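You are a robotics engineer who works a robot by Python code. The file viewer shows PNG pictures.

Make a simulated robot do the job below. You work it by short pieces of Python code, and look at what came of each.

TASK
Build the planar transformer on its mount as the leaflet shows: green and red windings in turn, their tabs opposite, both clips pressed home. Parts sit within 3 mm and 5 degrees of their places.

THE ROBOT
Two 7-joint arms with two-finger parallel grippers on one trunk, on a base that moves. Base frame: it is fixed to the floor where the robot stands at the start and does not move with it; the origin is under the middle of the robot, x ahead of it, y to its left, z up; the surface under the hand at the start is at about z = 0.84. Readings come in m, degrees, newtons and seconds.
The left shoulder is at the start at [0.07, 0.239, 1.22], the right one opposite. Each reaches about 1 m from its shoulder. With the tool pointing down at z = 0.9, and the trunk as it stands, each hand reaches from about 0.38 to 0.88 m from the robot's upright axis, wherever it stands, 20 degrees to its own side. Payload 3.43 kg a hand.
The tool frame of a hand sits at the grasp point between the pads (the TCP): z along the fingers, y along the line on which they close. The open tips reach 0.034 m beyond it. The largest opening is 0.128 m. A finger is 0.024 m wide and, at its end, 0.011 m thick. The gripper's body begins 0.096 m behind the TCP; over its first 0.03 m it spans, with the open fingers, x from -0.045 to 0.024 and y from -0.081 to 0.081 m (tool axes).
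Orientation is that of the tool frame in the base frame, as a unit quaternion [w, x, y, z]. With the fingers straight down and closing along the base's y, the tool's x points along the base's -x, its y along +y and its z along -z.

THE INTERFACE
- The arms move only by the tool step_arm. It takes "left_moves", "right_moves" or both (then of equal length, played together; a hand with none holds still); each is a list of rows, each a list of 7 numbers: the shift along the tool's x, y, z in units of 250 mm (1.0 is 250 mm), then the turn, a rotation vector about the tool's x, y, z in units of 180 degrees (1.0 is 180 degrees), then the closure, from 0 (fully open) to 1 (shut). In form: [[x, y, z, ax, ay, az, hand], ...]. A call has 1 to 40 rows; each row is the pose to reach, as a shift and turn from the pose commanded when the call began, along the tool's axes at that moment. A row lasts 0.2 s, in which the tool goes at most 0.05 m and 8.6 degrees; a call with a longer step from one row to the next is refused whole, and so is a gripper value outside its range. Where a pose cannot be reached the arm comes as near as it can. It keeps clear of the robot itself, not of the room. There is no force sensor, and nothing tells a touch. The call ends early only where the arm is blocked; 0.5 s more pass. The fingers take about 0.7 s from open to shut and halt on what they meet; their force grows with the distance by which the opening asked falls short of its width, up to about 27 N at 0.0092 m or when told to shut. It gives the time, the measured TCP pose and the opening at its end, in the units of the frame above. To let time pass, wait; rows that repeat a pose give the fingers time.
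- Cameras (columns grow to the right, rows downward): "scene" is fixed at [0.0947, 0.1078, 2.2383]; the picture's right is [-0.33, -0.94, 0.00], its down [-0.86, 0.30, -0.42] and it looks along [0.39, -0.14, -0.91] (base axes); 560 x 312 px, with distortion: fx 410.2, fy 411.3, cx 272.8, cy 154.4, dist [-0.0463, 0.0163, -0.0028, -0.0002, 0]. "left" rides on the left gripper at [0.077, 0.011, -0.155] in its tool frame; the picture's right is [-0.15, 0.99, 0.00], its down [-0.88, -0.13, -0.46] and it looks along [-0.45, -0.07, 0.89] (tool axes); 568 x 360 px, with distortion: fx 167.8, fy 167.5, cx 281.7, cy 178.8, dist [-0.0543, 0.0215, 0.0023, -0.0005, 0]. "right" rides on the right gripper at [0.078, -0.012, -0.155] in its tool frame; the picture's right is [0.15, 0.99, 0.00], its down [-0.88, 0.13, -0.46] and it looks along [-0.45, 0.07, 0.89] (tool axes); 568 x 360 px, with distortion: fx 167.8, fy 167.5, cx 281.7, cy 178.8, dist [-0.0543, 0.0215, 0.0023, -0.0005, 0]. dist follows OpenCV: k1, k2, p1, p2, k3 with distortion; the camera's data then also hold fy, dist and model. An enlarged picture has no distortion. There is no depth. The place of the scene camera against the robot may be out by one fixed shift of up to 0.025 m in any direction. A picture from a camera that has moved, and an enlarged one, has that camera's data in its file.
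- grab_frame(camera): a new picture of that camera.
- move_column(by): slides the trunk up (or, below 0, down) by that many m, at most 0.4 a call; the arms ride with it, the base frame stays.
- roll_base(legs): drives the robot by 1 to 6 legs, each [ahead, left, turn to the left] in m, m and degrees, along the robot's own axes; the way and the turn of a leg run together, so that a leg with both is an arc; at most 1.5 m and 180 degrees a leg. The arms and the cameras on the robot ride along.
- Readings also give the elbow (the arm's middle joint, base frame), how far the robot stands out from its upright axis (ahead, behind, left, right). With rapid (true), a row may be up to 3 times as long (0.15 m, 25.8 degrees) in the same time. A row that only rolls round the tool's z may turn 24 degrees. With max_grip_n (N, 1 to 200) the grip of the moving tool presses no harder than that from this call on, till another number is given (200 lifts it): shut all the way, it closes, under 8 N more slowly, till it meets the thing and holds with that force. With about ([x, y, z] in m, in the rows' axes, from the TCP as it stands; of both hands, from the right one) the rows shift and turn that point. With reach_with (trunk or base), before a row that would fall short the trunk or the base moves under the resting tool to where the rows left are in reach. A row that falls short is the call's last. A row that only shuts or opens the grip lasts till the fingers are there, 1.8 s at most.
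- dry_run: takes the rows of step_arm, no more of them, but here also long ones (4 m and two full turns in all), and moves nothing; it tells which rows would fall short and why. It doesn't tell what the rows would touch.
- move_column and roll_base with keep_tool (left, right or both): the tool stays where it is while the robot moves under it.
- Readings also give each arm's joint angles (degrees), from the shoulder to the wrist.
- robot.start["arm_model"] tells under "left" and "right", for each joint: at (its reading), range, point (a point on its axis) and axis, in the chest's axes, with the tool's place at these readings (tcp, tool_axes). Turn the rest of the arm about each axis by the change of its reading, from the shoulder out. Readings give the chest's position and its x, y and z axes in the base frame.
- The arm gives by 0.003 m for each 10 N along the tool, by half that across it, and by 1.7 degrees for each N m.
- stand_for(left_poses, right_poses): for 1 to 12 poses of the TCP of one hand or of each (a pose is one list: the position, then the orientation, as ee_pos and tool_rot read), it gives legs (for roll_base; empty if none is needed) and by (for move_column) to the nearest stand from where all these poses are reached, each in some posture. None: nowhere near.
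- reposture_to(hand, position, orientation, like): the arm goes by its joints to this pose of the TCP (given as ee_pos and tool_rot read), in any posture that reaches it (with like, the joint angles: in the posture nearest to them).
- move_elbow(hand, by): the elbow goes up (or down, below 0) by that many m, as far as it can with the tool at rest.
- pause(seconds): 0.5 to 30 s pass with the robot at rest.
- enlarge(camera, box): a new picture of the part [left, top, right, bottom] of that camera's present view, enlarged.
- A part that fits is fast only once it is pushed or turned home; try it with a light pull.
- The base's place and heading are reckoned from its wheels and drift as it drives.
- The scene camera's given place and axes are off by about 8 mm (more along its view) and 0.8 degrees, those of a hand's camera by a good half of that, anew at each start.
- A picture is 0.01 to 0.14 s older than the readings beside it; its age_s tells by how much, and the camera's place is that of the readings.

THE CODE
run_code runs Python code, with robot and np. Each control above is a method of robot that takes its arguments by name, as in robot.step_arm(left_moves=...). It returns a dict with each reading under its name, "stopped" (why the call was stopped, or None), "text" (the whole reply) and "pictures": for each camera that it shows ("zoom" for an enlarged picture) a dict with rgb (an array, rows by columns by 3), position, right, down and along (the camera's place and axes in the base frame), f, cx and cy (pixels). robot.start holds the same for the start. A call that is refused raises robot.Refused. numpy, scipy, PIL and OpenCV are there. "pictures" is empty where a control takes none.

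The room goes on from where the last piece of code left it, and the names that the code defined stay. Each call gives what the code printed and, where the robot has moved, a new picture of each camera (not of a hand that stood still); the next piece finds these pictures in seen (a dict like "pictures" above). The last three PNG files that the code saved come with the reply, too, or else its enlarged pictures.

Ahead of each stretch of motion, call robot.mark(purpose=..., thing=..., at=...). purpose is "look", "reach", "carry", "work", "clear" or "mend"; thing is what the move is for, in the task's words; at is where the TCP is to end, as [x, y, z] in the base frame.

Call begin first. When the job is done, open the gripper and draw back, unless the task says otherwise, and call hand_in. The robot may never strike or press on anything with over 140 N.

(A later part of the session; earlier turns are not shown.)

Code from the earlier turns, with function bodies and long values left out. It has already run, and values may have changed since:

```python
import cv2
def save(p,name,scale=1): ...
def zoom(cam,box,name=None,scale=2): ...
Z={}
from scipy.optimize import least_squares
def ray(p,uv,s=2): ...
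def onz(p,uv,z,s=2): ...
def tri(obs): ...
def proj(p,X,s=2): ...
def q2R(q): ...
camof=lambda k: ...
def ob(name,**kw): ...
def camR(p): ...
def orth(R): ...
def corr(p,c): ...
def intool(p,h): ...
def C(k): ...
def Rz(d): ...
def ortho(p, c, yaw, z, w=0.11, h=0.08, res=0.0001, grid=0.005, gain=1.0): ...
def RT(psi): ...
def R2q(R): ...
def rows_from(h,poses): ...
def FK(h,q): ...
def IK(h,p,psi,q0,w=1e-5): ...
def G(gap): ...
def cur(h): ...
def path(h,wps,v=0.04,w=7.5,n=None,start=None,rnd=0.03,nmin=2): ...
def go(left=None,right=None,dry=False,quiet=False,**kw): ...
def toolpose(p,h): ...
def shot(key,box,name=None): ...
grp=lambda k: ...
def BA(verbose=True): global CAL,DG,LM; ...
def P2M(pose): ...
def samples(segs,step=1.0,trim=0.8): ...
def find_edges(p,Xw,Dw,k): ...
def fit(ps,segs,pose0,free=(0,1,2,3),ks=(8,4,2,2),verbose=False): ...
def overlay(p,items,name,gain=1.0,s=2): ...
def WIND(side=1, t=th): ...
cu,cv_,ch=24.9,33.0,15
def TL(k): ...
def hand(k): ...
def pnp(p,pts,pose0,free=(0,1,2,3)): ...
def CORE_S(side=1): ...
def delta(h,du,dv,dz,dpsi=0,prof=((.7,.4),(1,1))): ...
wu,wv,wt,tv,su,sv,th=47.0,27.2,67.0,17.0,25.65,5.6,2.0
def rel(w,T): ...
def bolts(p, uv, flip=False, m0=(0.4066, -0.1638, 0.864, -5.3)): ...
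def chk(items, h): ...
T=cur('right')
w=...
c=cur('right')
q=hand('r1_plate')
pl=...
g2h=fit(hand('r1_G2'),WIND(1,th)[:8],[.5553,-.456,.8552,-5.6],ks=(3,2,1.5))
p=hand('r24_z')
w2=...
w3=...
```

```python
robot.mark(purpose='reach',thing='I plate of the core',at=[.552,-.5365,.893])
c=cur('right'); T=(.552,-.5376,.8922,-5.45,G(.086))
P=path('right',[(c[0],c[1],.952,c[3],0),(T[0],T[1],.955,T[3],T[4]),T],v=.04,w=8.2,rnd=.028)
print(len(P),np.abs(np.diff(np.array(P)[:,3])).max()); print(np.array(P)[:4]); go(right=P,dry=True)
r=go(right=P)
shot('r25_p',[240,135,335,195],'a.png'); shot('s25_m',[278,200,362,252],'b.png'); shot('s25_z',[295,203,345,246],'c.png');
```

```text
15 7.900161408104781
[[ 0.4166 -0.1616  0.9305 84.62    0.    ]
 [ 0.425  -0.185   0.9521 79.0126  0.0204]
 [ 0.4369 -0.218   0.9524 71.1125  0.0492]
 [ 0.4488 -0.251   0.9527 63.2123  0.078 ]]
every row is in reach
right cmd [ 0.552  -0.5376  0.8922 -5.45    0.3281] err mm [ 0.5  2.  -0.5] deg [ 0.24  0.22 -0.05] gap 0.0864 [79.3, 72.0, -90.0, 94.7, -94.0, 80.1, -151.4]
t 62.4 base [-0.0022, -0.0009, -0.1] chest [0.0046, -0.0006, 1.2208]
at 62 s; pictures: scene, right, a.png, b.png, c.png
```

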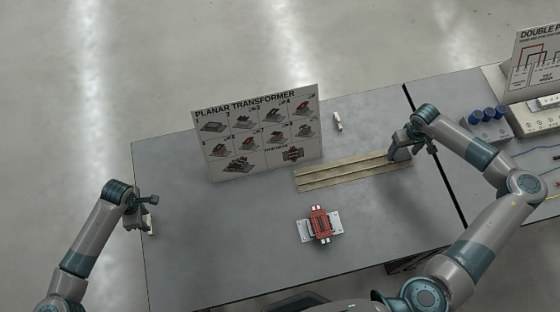

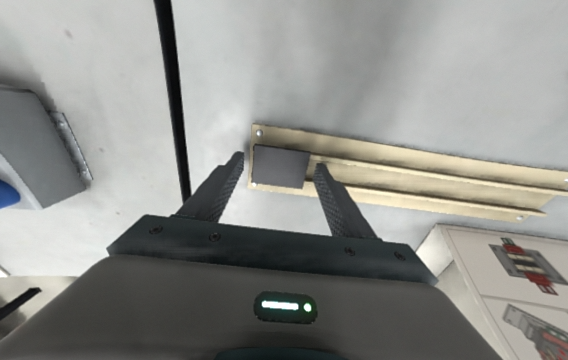

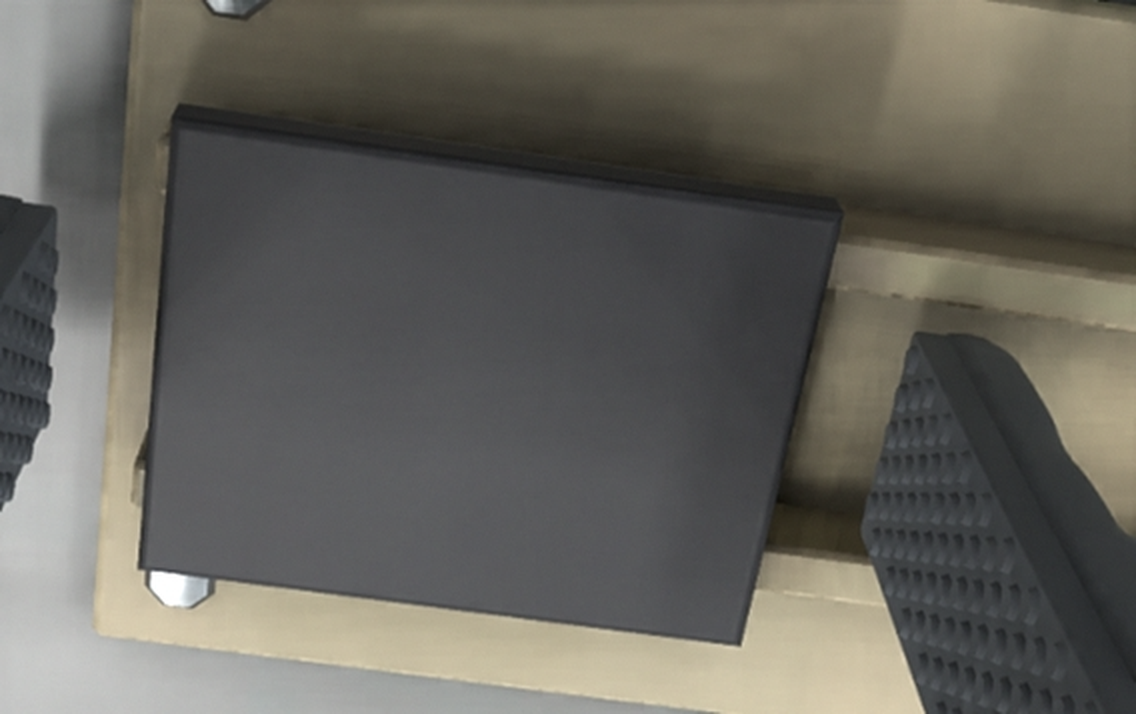

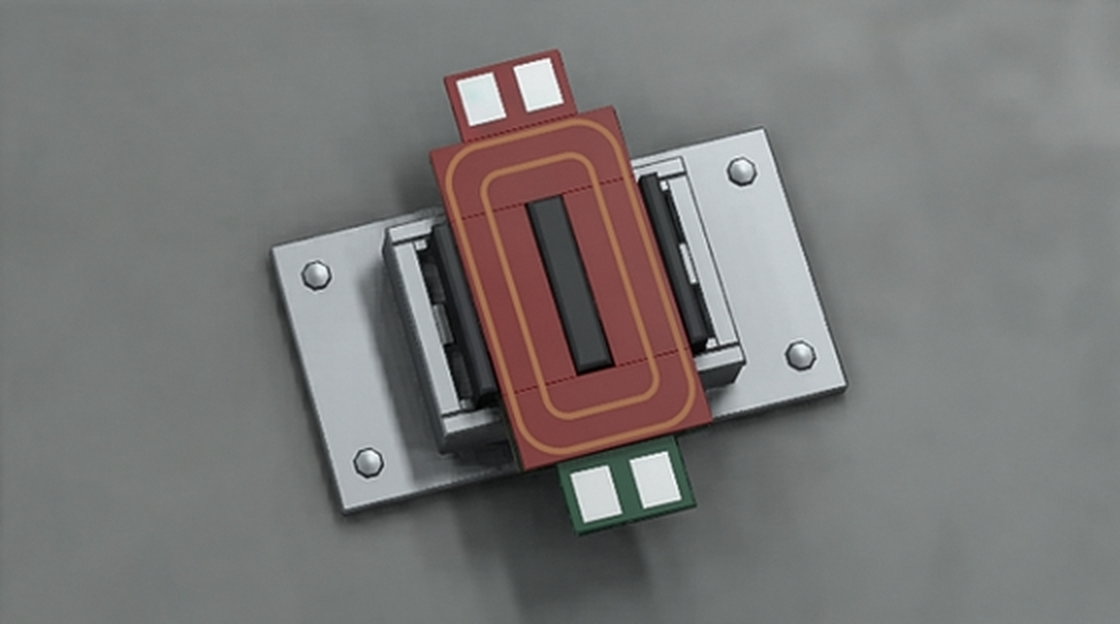

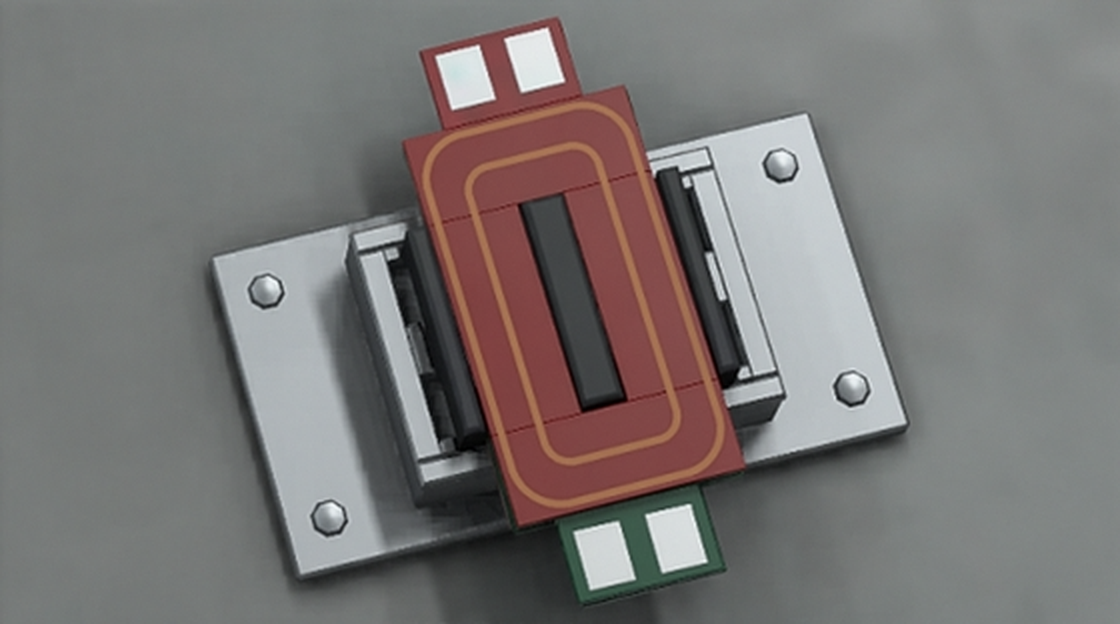

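```python
p=hand('r25_p'); T=cur('right')
def rel0(w,T): return (w[:3]-T[:3])@Rz(T[3])*1000
pl=pnp(p,[((-cu,-33,-.4),(172,122)),((-cu,33,-.4),(843,215)),((cu,33,-.4),(740,645)),((cu,-33,-.4),(138,568))],[.553,-.538,.859,-5.4]); print(pl,rel0(pl,T))
PLATE=[((-cu,-33,-5.1),(-cu,33,-5.1)),((cu,-33,-.4),(cu,33,-.4)),((-cu,-33,-.4),(cu,-33,-.4)),((-cu,33,-.4),(cu,33,-.4))]
pl=fit(p,PLATE,pl[:4],ks=(2,1.5),verbose=True); print(pl,rel0(pl,T))
```

```text
pnp res [-0.3 -1.8 -1.   0.7  0.2  0.3  1.3  0.9]
[ 0.5546 -0.5377  0.8586 -5.1535  0.      0.    ] [  2.6435   0.1822 -33.5945]
  res px [0.1, -0.1, 0.1, -0.1]
[ 0.5542 -0.5377  0.8594 -5.2747  0.      0.    ] [  2.2337   0.1144 -32.8327]
at 62 s; pictures: none, as the robot has not moved
```

```python
c=cur('right'); c[4]=1
r=go(right=[c],max_grip_n=18)
shot('r26_p',[240,135,335,195])
p=hand('r26_p'); T=cur('right')
pl=fit(p,PLATE,pl[:4],ks=(3,2,1.5),verbose=True); print(pl,rel0(pl,T)); PLREL=rel0(pl,T)
assert 0.062<r['right_finger_gap']<0.068
robot.mark(purpose='carry',thing='I plate onto the core',at=[.4055,-.161,.918])
t=np.array([.4082,-.1620,0])-Rz(-5.6)@PLREL/1000; z=.8757+.0052+.0035-PLREL[2]/1000; print(t,z)
P=path('right',[(c[0],c[1],.945,c[3],1),(t[0],t[1],.95,-5.75,1),(t[0],t[1],z,-5.75,1)],v=.04,rnd=.035)
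r=go(right=P)
shot('r27_z',[235,125,335,195],'a.png'); shot('r27_all',[215,92,360,212],'b.png');
```

```text
right cmd [ 0.552  -0.5376  0.8922 -5.45    1.    ] err mm [ 0.2  1.8 -1. ] deg [ 0.23 -0.01 -0.05] gap 0.0656 [79.2, 72.1, -90.0, 95.0, -94.2, 79.8, -151.3]
t 63.8 base [-0.0022, -0.0009, -0.1] chest [0.0045, -0.0006, 1.2208]
  res px [1.1, -0.1, 0.1, -0.2]
[ 0.5542 -0.5379  0.8599 -5.2993  0.      0.    ] [  2.1907  -0.1014 -32.2812]
[ 0.406  -0.1617  0.0323] 0.916681247417023
right cmd [ 0.406  -0.1617  0.9167 -5.75    1.    ] err mm [0.3 0.3 0.2] deg [0.23 0.1  0.25] gap 0.0656 [82.0, 41.6, -93.6, 137.8, -100.8, 88.4, -78.0]
t 67.7 base [-0.0022, -0.0009, -0.1] chest [0.0056, 0.001, 1.2195]
at 68 s; pictures: scene, right, a.png, b.png
```

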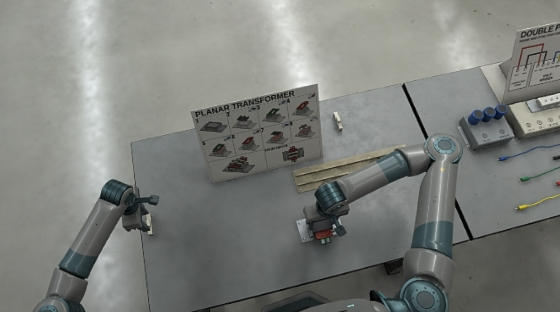

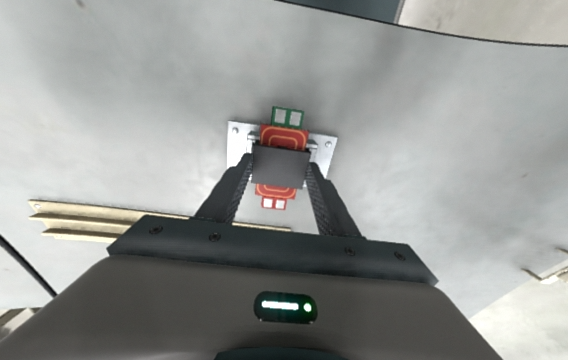

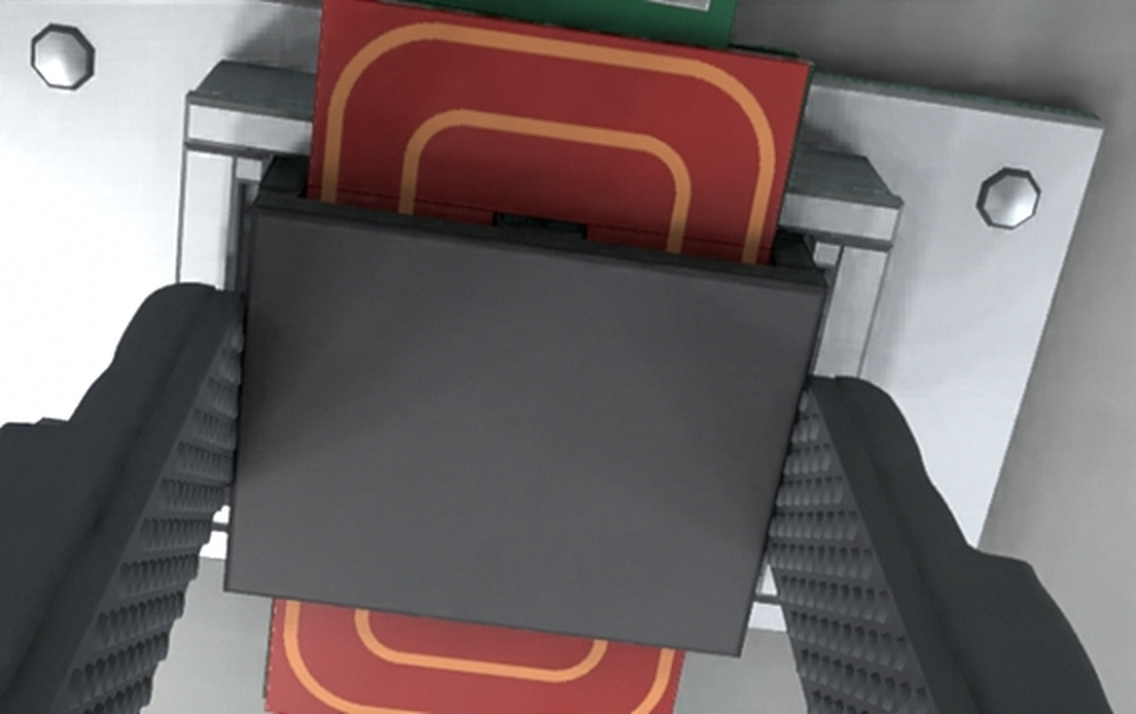

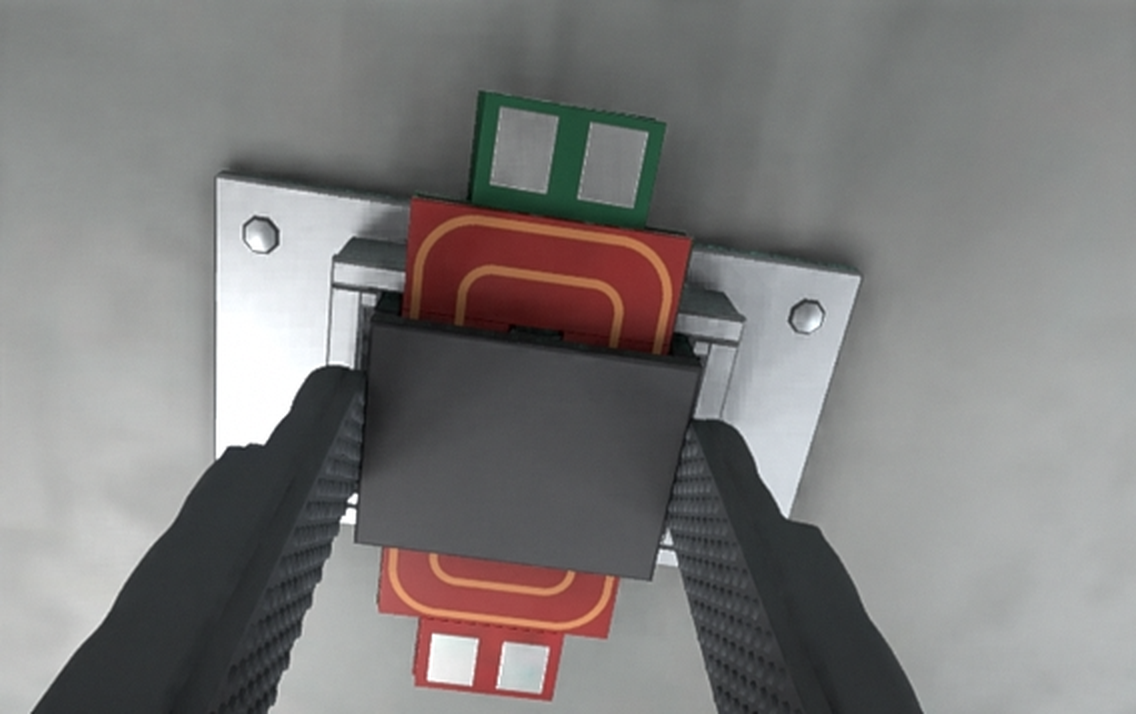

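```python
p=hand('r27_z'); pa=hand('r27_all'); T=cur('right')
pl=pnp(p,[((-cu,-33,-.4),(252,209)),((-cu,33,-.4),(828,289)),((cu,33,-.4),(740,657)),((cu,-33,-.4),(224,590))],[.408,-.162,.884,-5.6]); print(pl,rel0(pl,T))
pl=fit(p,PLATE[1:]+[((-cu,-33,-.4),(-cu,33,-.4))],pl[:4],ks=(1.5,1.2),verbose=True); print(pl,rel0(pl,T))
m=pnp(p,[((-28.1,-64.4,-22.8),(62,57)),((-28.1,64.4,-22.8),(1009,198)),((-30.5,-44,-.4),(186,104)),((-30.5,44,-.4),(901,210)),((-39.4,74.85,-24.3),(1103,128))],[.408,-.162,.864,-5.4]); print(m)
ww=pnp(pa,[((wu,wv,0),(411,199)),((wu,-wv,0),(691,239)),((-wu,-wv,0),(608,638)),((-wu,wv,0),(381,612)),((-wt,tv,0),(416,686)),((-wt,-tv,0),(551,701))],[.408,-.162,.875,174.5],free=(0,1,2,3,4,5)); print('top winding',ww)
ww=pnp(pa,[((wu,wv,0),(411,199)),((wu,-wv,0),(691,239)),((-wu,-wv,0),(608,638)),((-wu,wv,0),(381,612)),((-wt,tv,0),(416,686)),((-wt,-tv,0),(551,701))],[.408,-.162,.875,174.5]); print('top winding',ww)
save(ortho(p,pl,pl[3],m[2]+.012,w=.10,h=.085,res=.00009,gain=2.2),'a.png')
print((p['position']-pl[:3])@Rz(pl[3])*1000,(m[:3]-pl[:3])@Rz(pl[3])*1000)
```

```text
pnp res [ 0.4 -1.8 -1.   0.2 -0.2  0.2  0.8  1.7]
[ 0.4087 -0.162   0.8835 -5.4676  0.      0.    ] [  2.6836  -0.0046 -33.1912]
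  res px [0.1, -0.1, 0.2, -0.2]
[ 0.4085 -0.162   0.884  -5.429   0.      0.    ] [  2.453   -0.1183 -32.7154]
  pnp res [-0.5  2.  -0.1  2.7  0.8 -1.9 -1.3 -2.   1.2 -0.4]
[ 0.4085 -0.1621  0.8645 -5.5827  0.      0.    ]
  pnp res [ 0.6  0.3 -0.3  0.  -0.2  0.4 -1.8  0.  -0.4 -0.5  2.1 -0.3]
top winding [  0.4078  -0.1621   0.8762 175.0449  -0.017    0.3336]
  pnp res [ 0.1  0.4  0.2  0.2 -0.1  0.4 -1.9  0.1 -0.4 -0.7  2.2 -0.5]
top winding [  0.4077  -0.1621   0.8766 175.0539   0.       0.    ]
[-81.946   -9.3894 185.4391] [  0.036   -0.0542 -19.498 ]
at 68 s; pictures: a.png
```

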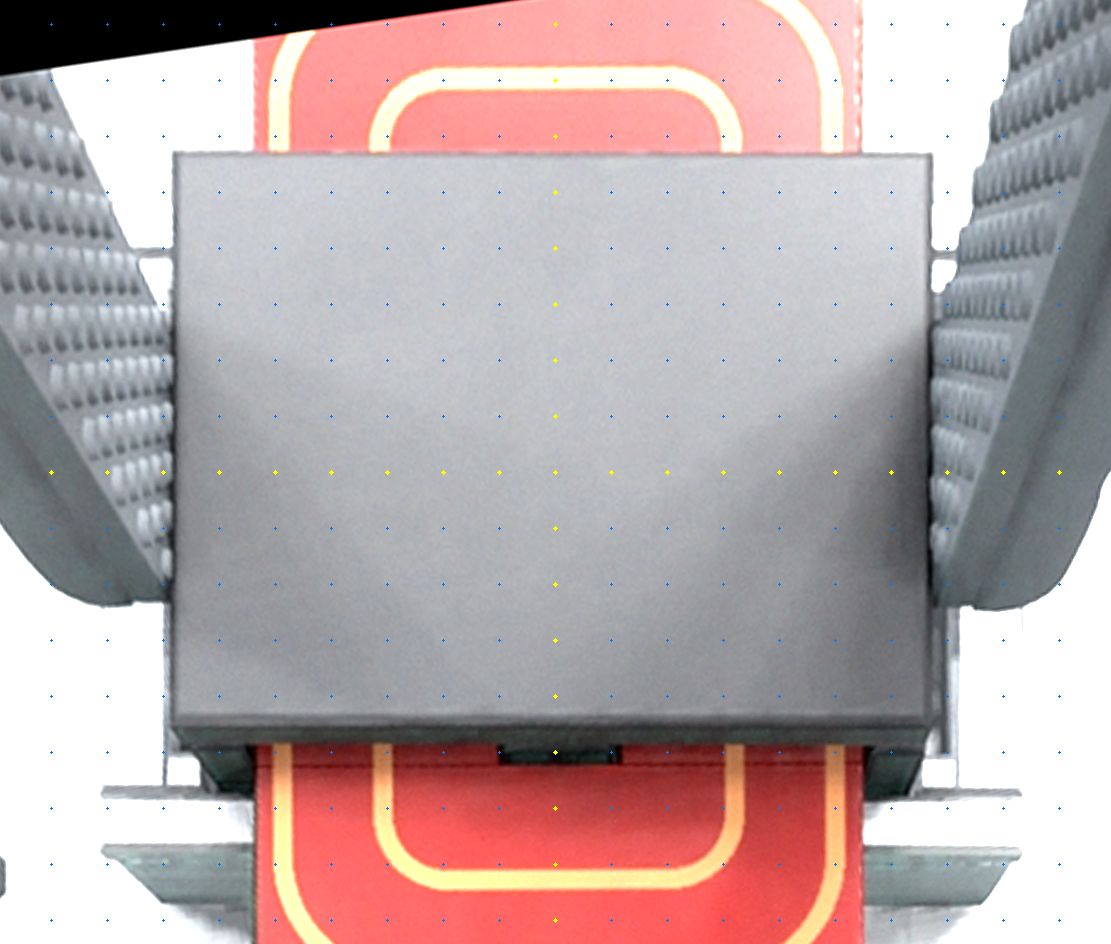

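```python
r=go(right=delta('right',-.1,-.2,-3.2,-.2,prof=((1,.4),(1,.8),(1,1))))
shot('r28_z',[235,125,335,195],'a.png')
p=hand('r28_z'); T=cur('right')
pl=fit(p,PLATE[1:]+[((-cu,-33,-.4),(-cu,33,-.4))],np.r_[T[:3]+Rz(T[3])@np.array([.00245,-.0001,-.0327]),T[3]+.3],ks=(2,1.5,1.2),verbose=True); print(pl,rel0(pl,T))
save(ortho(p,pl,pl[3],pl[2]-.0051,w=.10,h=.085,res=.00009,gain=2.2),'b.png')
```

```text
right cmd [ 0.4059 -0.1619  0.9135 -5.95    1.    ] err mm [0.9 0.4 3.2] deg [ 0.11 -0.12 -0.01] gap 0.0656 [81.9, 41.7, -93.5, 137.7, -101.0, 88.4, -77.6]
t 68.3 base [-0.0022, -0.0009, -0.1] chest [0.0044, 0.0018, 1.2193]
  res px [0.0, -0.0, 0.0, -0.1]
[ 0.4083 -0.1622  0.8809 -5.6551  0.      0.    ] [  2.3787  -0.1219 -32.6185]
at 68 s; pictures: scene, a.png, b.png
```

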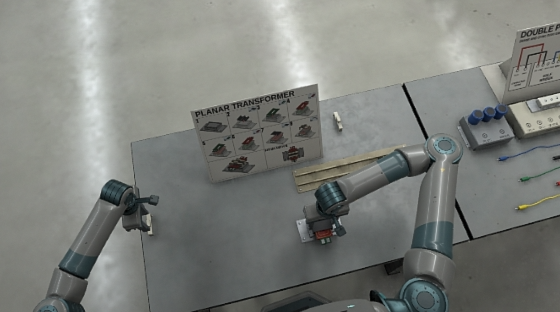

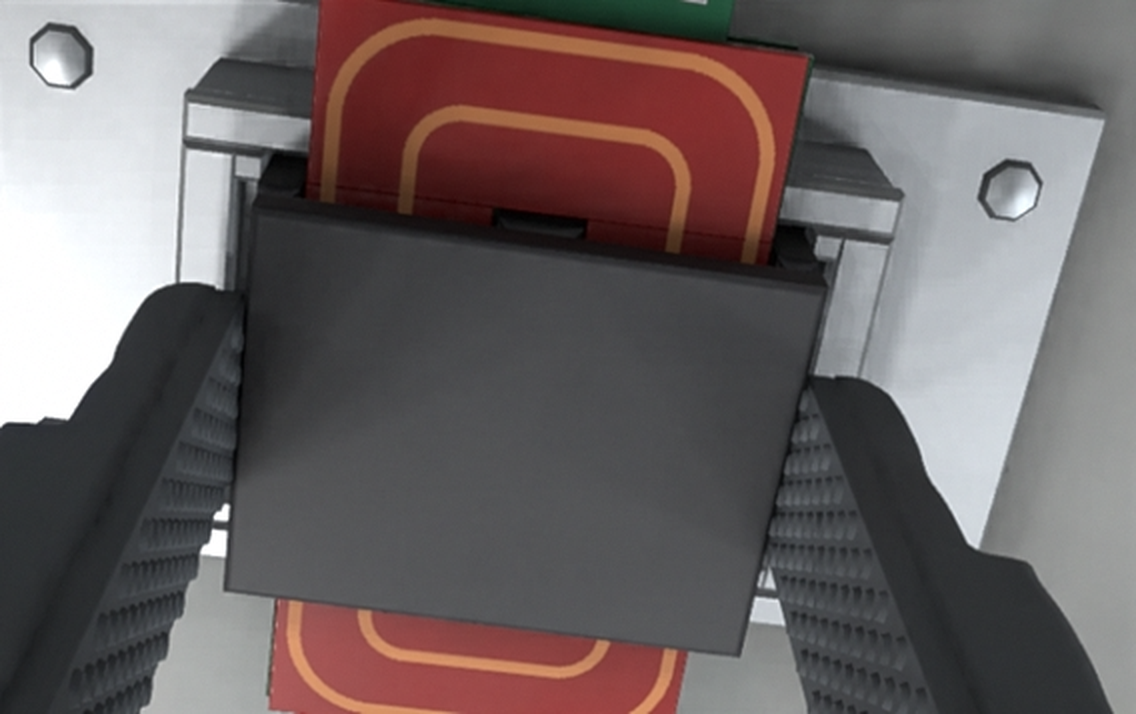

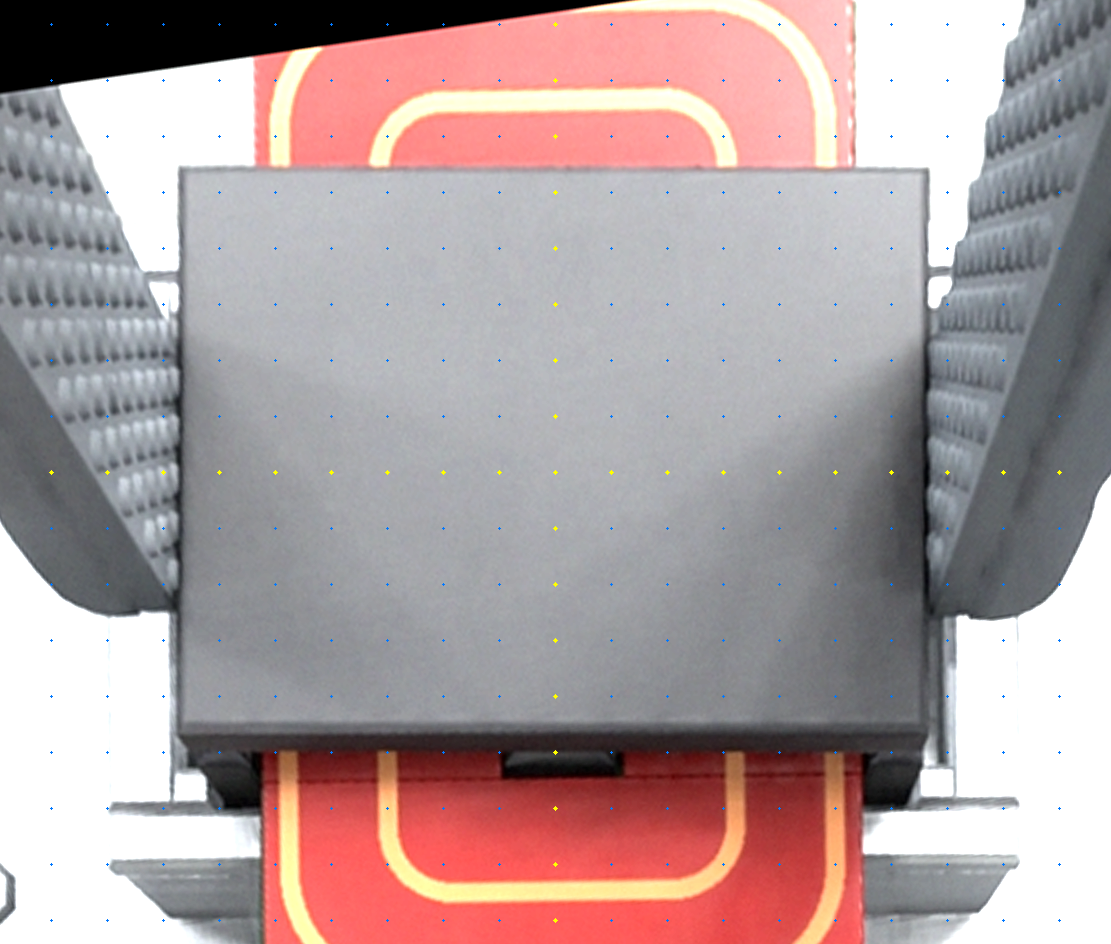

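```python
shot('r29_z',[235,125,335,195],'a.png')
print(toolpose(Z['r27_z'],'right')[0],toolpose(Z['r28_z'],'right')[0],toolpose(Z['r29_z'],'right')[0])
im=np.hstack([cv2.resize(Z['r29_z']['rgb'][y:y+110,x:x+110],None,fx=5,fy=5,interpolation=cv2.INTER_CUBIC) for x,y in ((75,55),(355,95))])
save(np.clip((im/255.)**.6*300,0,255).astype(np.uint8),'b.png')
shot('s29_z',[295,203,345,246],'c.png');
```

```text
[ 0.4057 -0.1601  0.9181] [ 0.4066 -0.1607  0.9157] [ 0.4066 -0.1607  0.9157]
at 68 s; pictures: a.png, b.png, c.png
```

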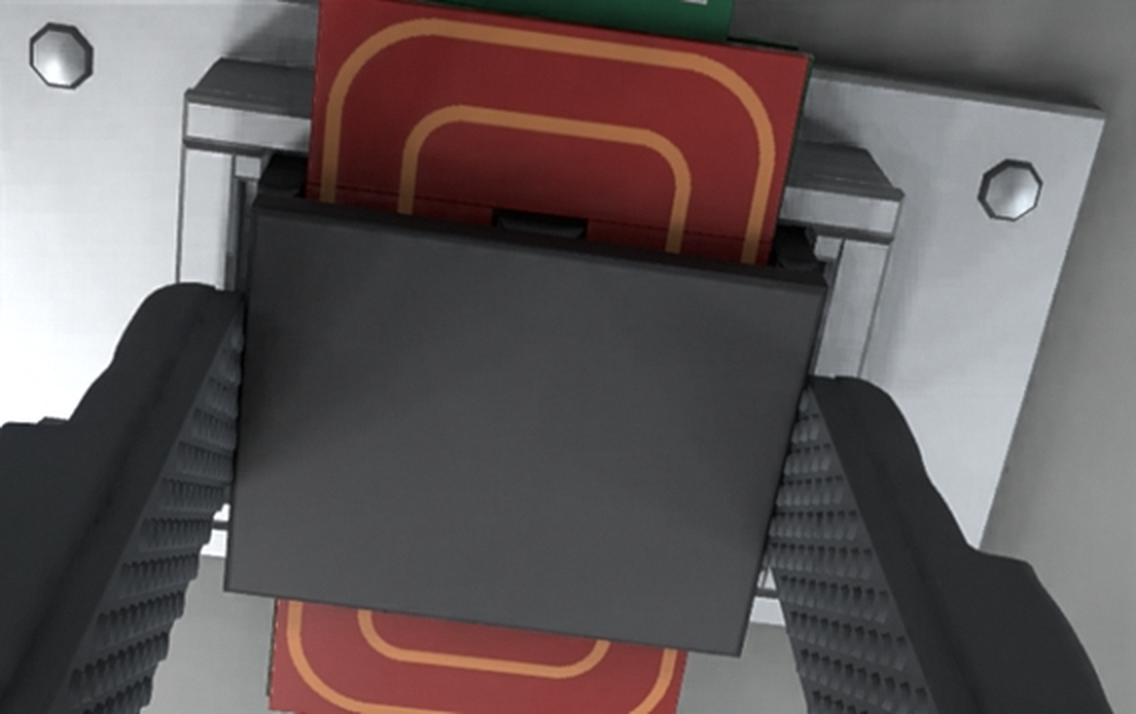

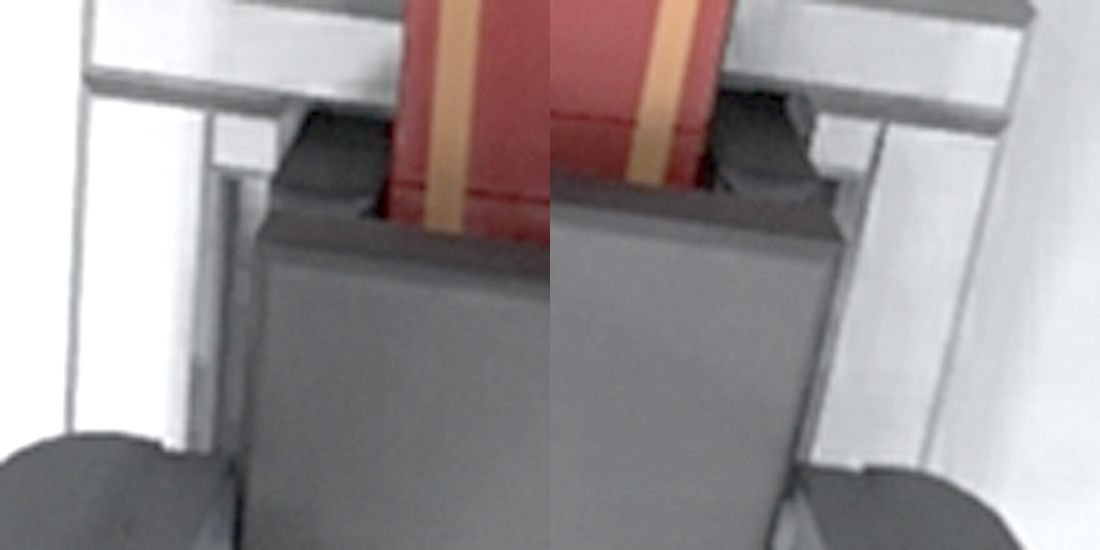

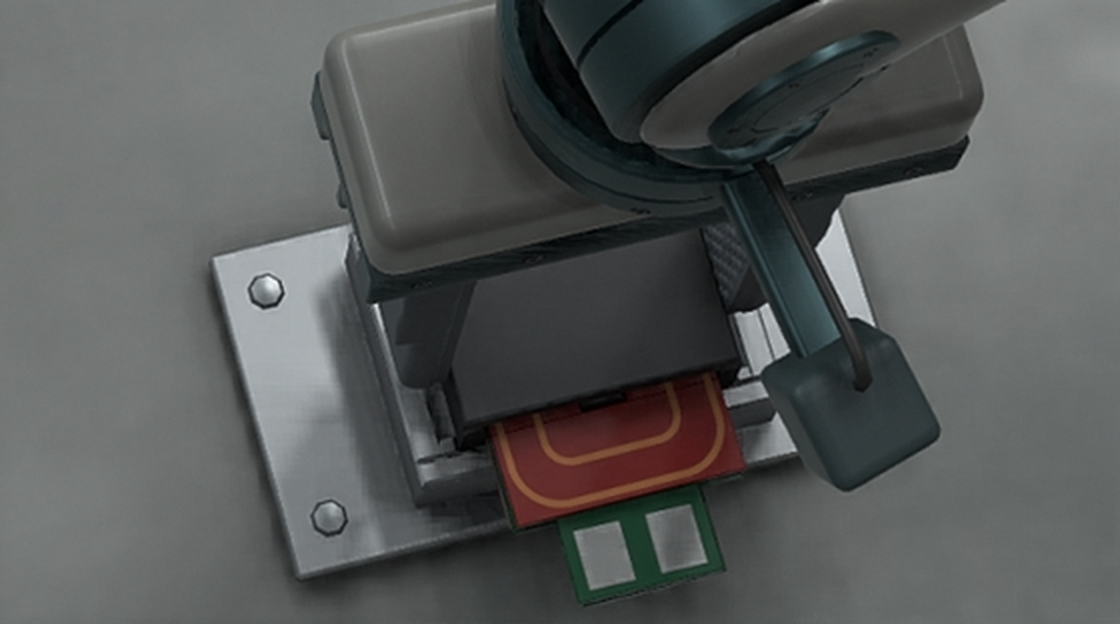

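```python
r=go(right=delta('right',-.8,0,2.5,.2,prof=((.3,1),(1,1))))
shot('r30_z',[235,125,335,195],'a.png')
p=hand('r30_z'); T=cur('right')
pl=fit(p,PLATE[1:]+[((-cu,-33,-.4),(-cu,33,-.4))],np.r_[T[:3]+Rz(T[3])@np.array([.00245,-.0001,-.0327]),T[3]+.3],ks=(2,1.5,1.2),verbose=True); print(pl,rel0(pl,T))
im=ortho(p,pl,pl[3],pl[2]-.0051,w=.10,h=.085,res=.00009,gain=1,grid=0)
im=np.clip((im/255.)**.6*330,0,255).astype(np.uint8)
Cq=(p['position']-pl[:3])@Rz(pl[3]); F=(555-Cq[1]/.00009,472-Cq[0]/.00009)
for s in (-1,1):
    a=(555-s*.033/.00009,472+.0249/.00009); b=(a[0]+(F[0]-a[0])*.12,a[1]+(F[1]-a[1])*.12); a=(a[0]-(F[0]-a[0])*.03,a[1]-(F[1]-a[1])*.03)
    cv2.line(im,(int(a[0]*16),int(a[1]*16)),(int(b[0]*16),int(b[1]*16)),(255,255,0),1,cv2.LINE_AA,4)
save(np.hstack([im[680:860,130:310],im[680:860,470:650],im[680:860,810:990]]),'b.png',2.4)
```

```text
right cmd [ 0.4051 -0.1618  0.916  -5.75    1.    ] err mm [1.4 0.4 0.7] deg [ 0.11 -0.12 -0.32] gap 0.0656 [81.9, 41.6, -93.5, 137.9, -101.0, 88.4, -77.3]
t 68.9 base [-0.0022, -0.0009, -0.1] chest [0.0039, 0.0005, 1.2193]
  res px [-0.0, -0.0, -0.0, -0.0]
[ 0.4075 -0.1622  0.8834 -5.4537  0.      0.    ] [  2.3703  -0.12   -32.6001]
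at 69 s; pictures: scene, a.png, b.png
```

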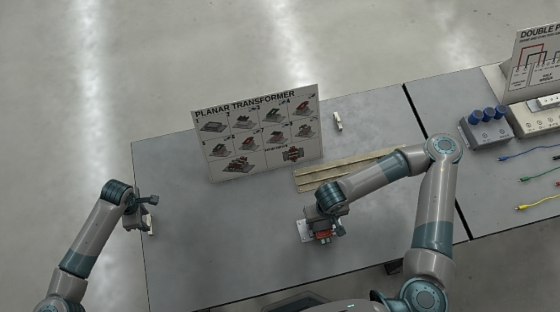

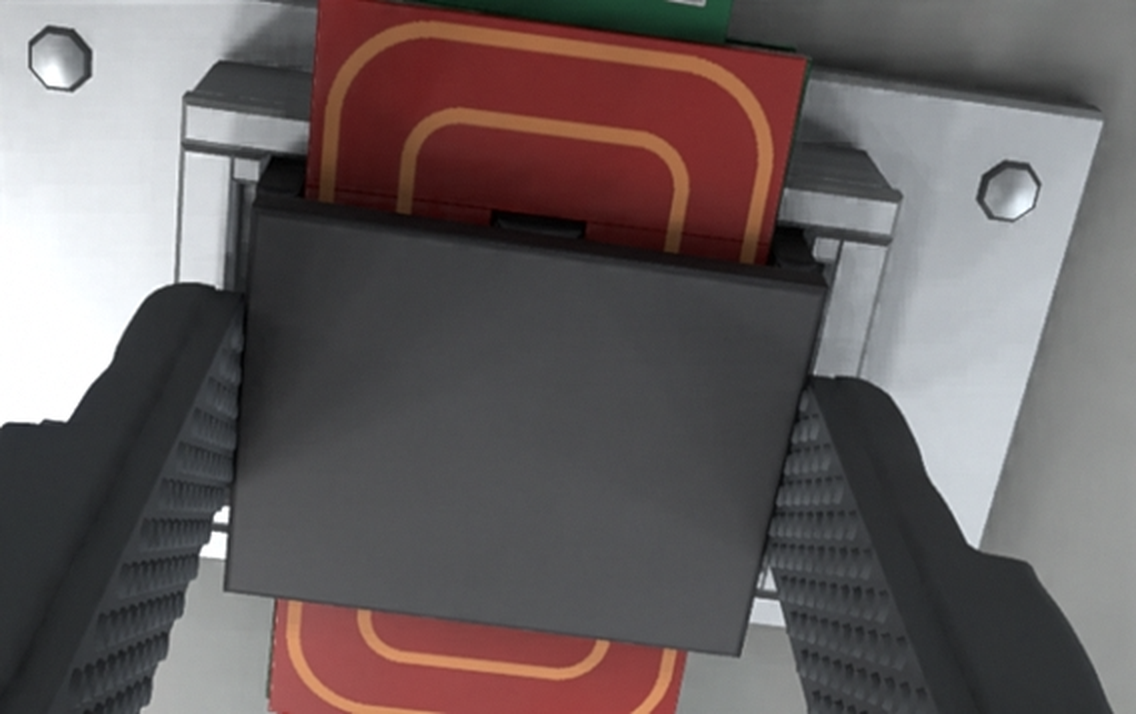

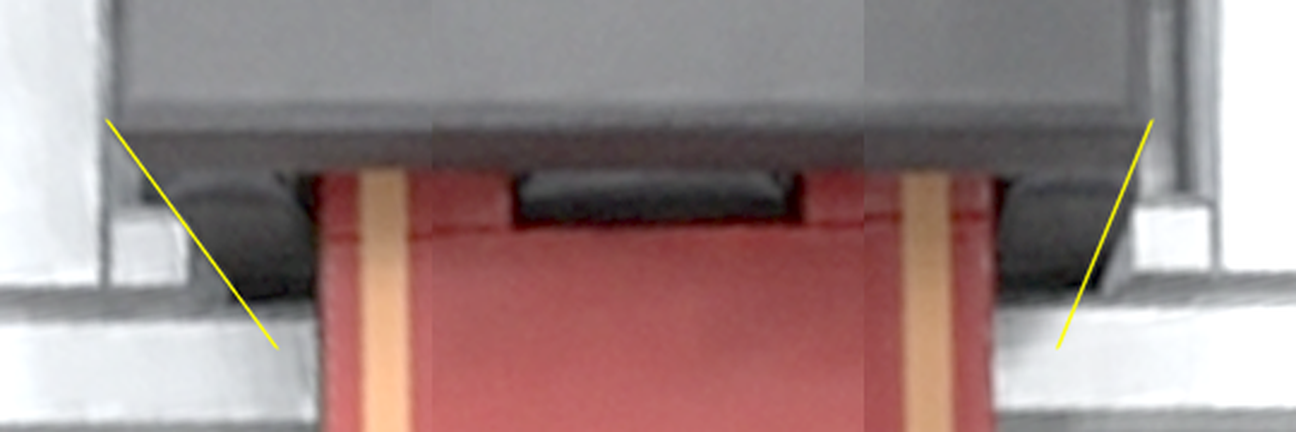

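```python
# left clip: long axis as local v
cl=np.mean([LM[k] for k in ('CLnp','CLnm','CLfp','CLfm')],0); d=LM['CLnp']-LM['CLfp']; print(cl,np.degrees(np.arctan2(d[1],d[0])))
q=C('l5_clip'); print(toolpose(Z['l5_clip'],'left')[0],q['position'])
save(np.vstack([ortho(q,cl,83.6,z,w=.1,h=.045,res=.0001,gain=1.2,grid=.005) for z in (.8615,.8368)]),'a.png')
save(np.vstack([ortho(C(k),cl,83.6,.8615,w=.1,h=.045,res=.0001,gain=1.1,grid=.005) for k in ('l_clip','s_clipL')]),'b.png')
cr=np.array([.7595,-.3745,.8615])
save(np.vstack([ortho(C(k),cr,83.6,.8615,w=.1,h=.04,res=.0001,gain=.9,grid=.005) for k in ('r1_clip','s_clipR')]),'c.png')
```

```text
[0.6015 0.3883 0.861 ] 173.71331939001968
[0.6012 0.3892 0.9297] [0.5797 0.3093 1.0912]
at 69 s; pictures: a.png, b.png, c.png
```

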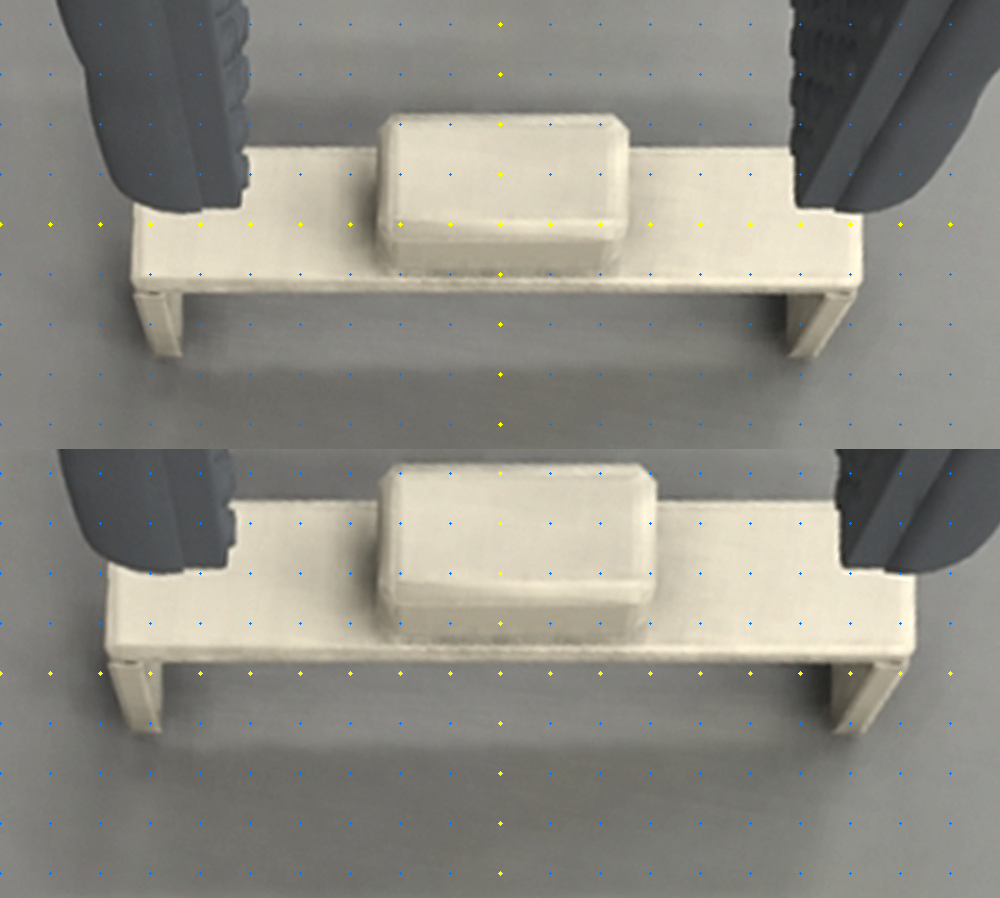

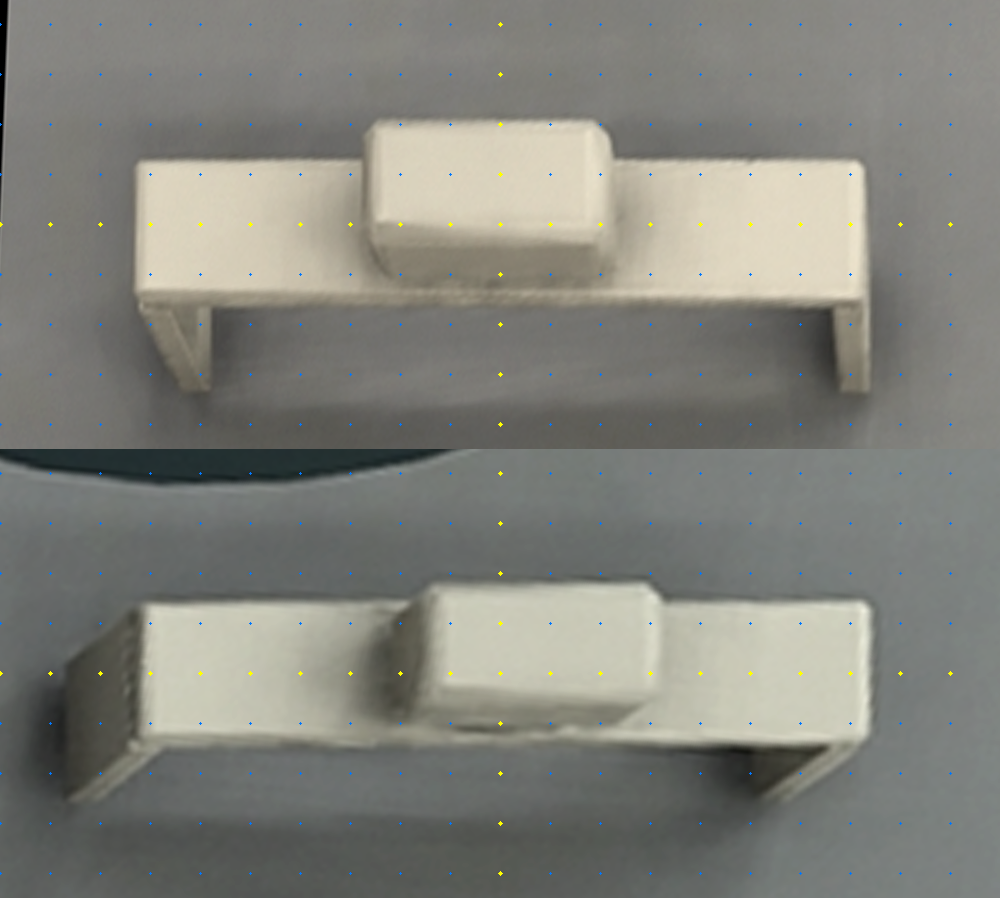

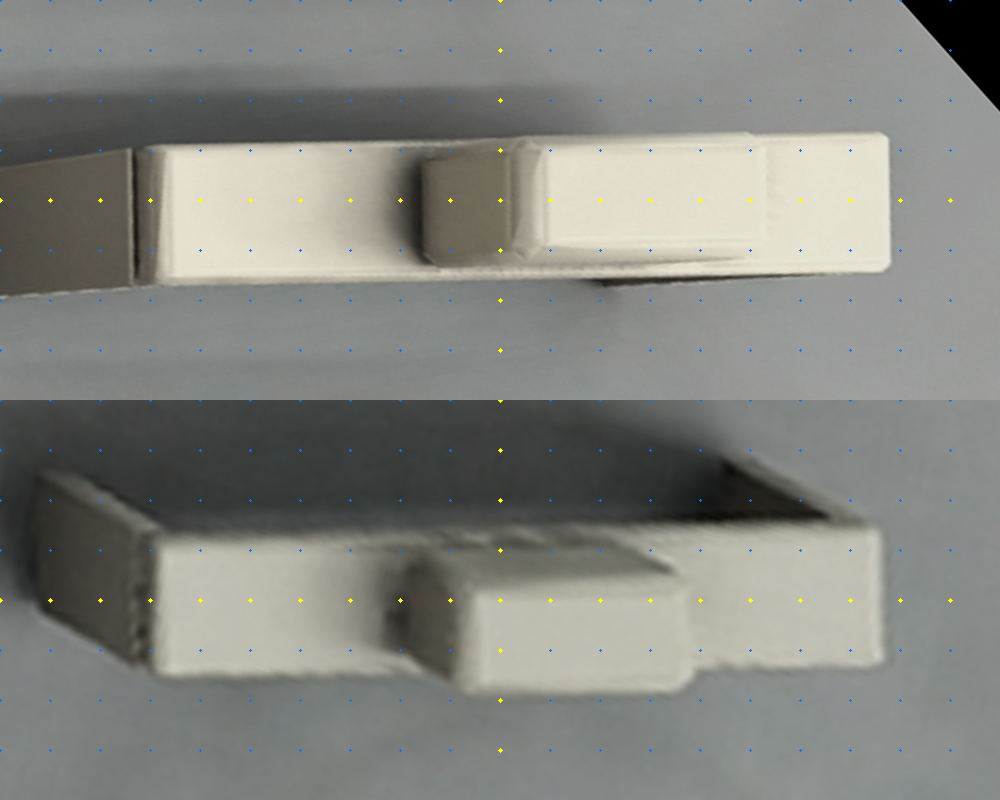

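```python
robot.mark(purpose='clear',thing='I plate',at=[.406,-.161,.9165])
c=cur('right'); o=c.copy(); o[4]=G(.080)
r=go(right=[o],quiet=True)
robot.mark(purpose='reach',thing='the two clips',at=[.761,-.3751,.901])
T=(.7605,-.3762,.9005,-5.4,G(.034))
PR=path('right',[(c[0],c[1],.955,c[3],o[4]),(.60,-.385,.96,-5.4,G(.034)),(T[0],T[1]-.002,.96,T[3],T[4]),T],v=.04,rnd=.035)
cl_=cur('left'); TLf=(cl_[0],cl_[1]-.0005,.9002,83.5,G(.040))
PL=path('left',[TLf],n=5); PL=[cl_]*(len(PR)-5)+PL
print(len(PR)); go(PL,PR,dry=True)
r=go(PL,PR)
shot('r31_c',[235,115,330,175],'a.png'); shot('l31_c',[234,125,329,185],'b.png'); shot('s31_z',[295,203,345,246],'c.png');
```

```text
15
every row is in reach
left cmd [ 0.6032  0.3881  0.9002 83.5     0.6875] err mm [-2.1 -0.1  0.4] deg [0.34 0.31 0.18] gap 0.0402 [75.3, 57.3, -81.5, 98.5, 81.3, -87.4, 124.5]
right cmd [ 0.7605 -0.3762  0.9005 -5.4     0.7344] err mm [-0.2  0.3  1. ] deg [-0.11  0.12  0.01] gap 0.0344 [82.8, 36.2, -89.0, 57.2, -93.2, 83.9, -153.5]
t 73.9 base [-0.0022, -0.0009, -0.1] chest [0.0053, 0.0, 1.2222]
at 74 s; pictures: scene, right, left, a.png, b.png, c.png
```

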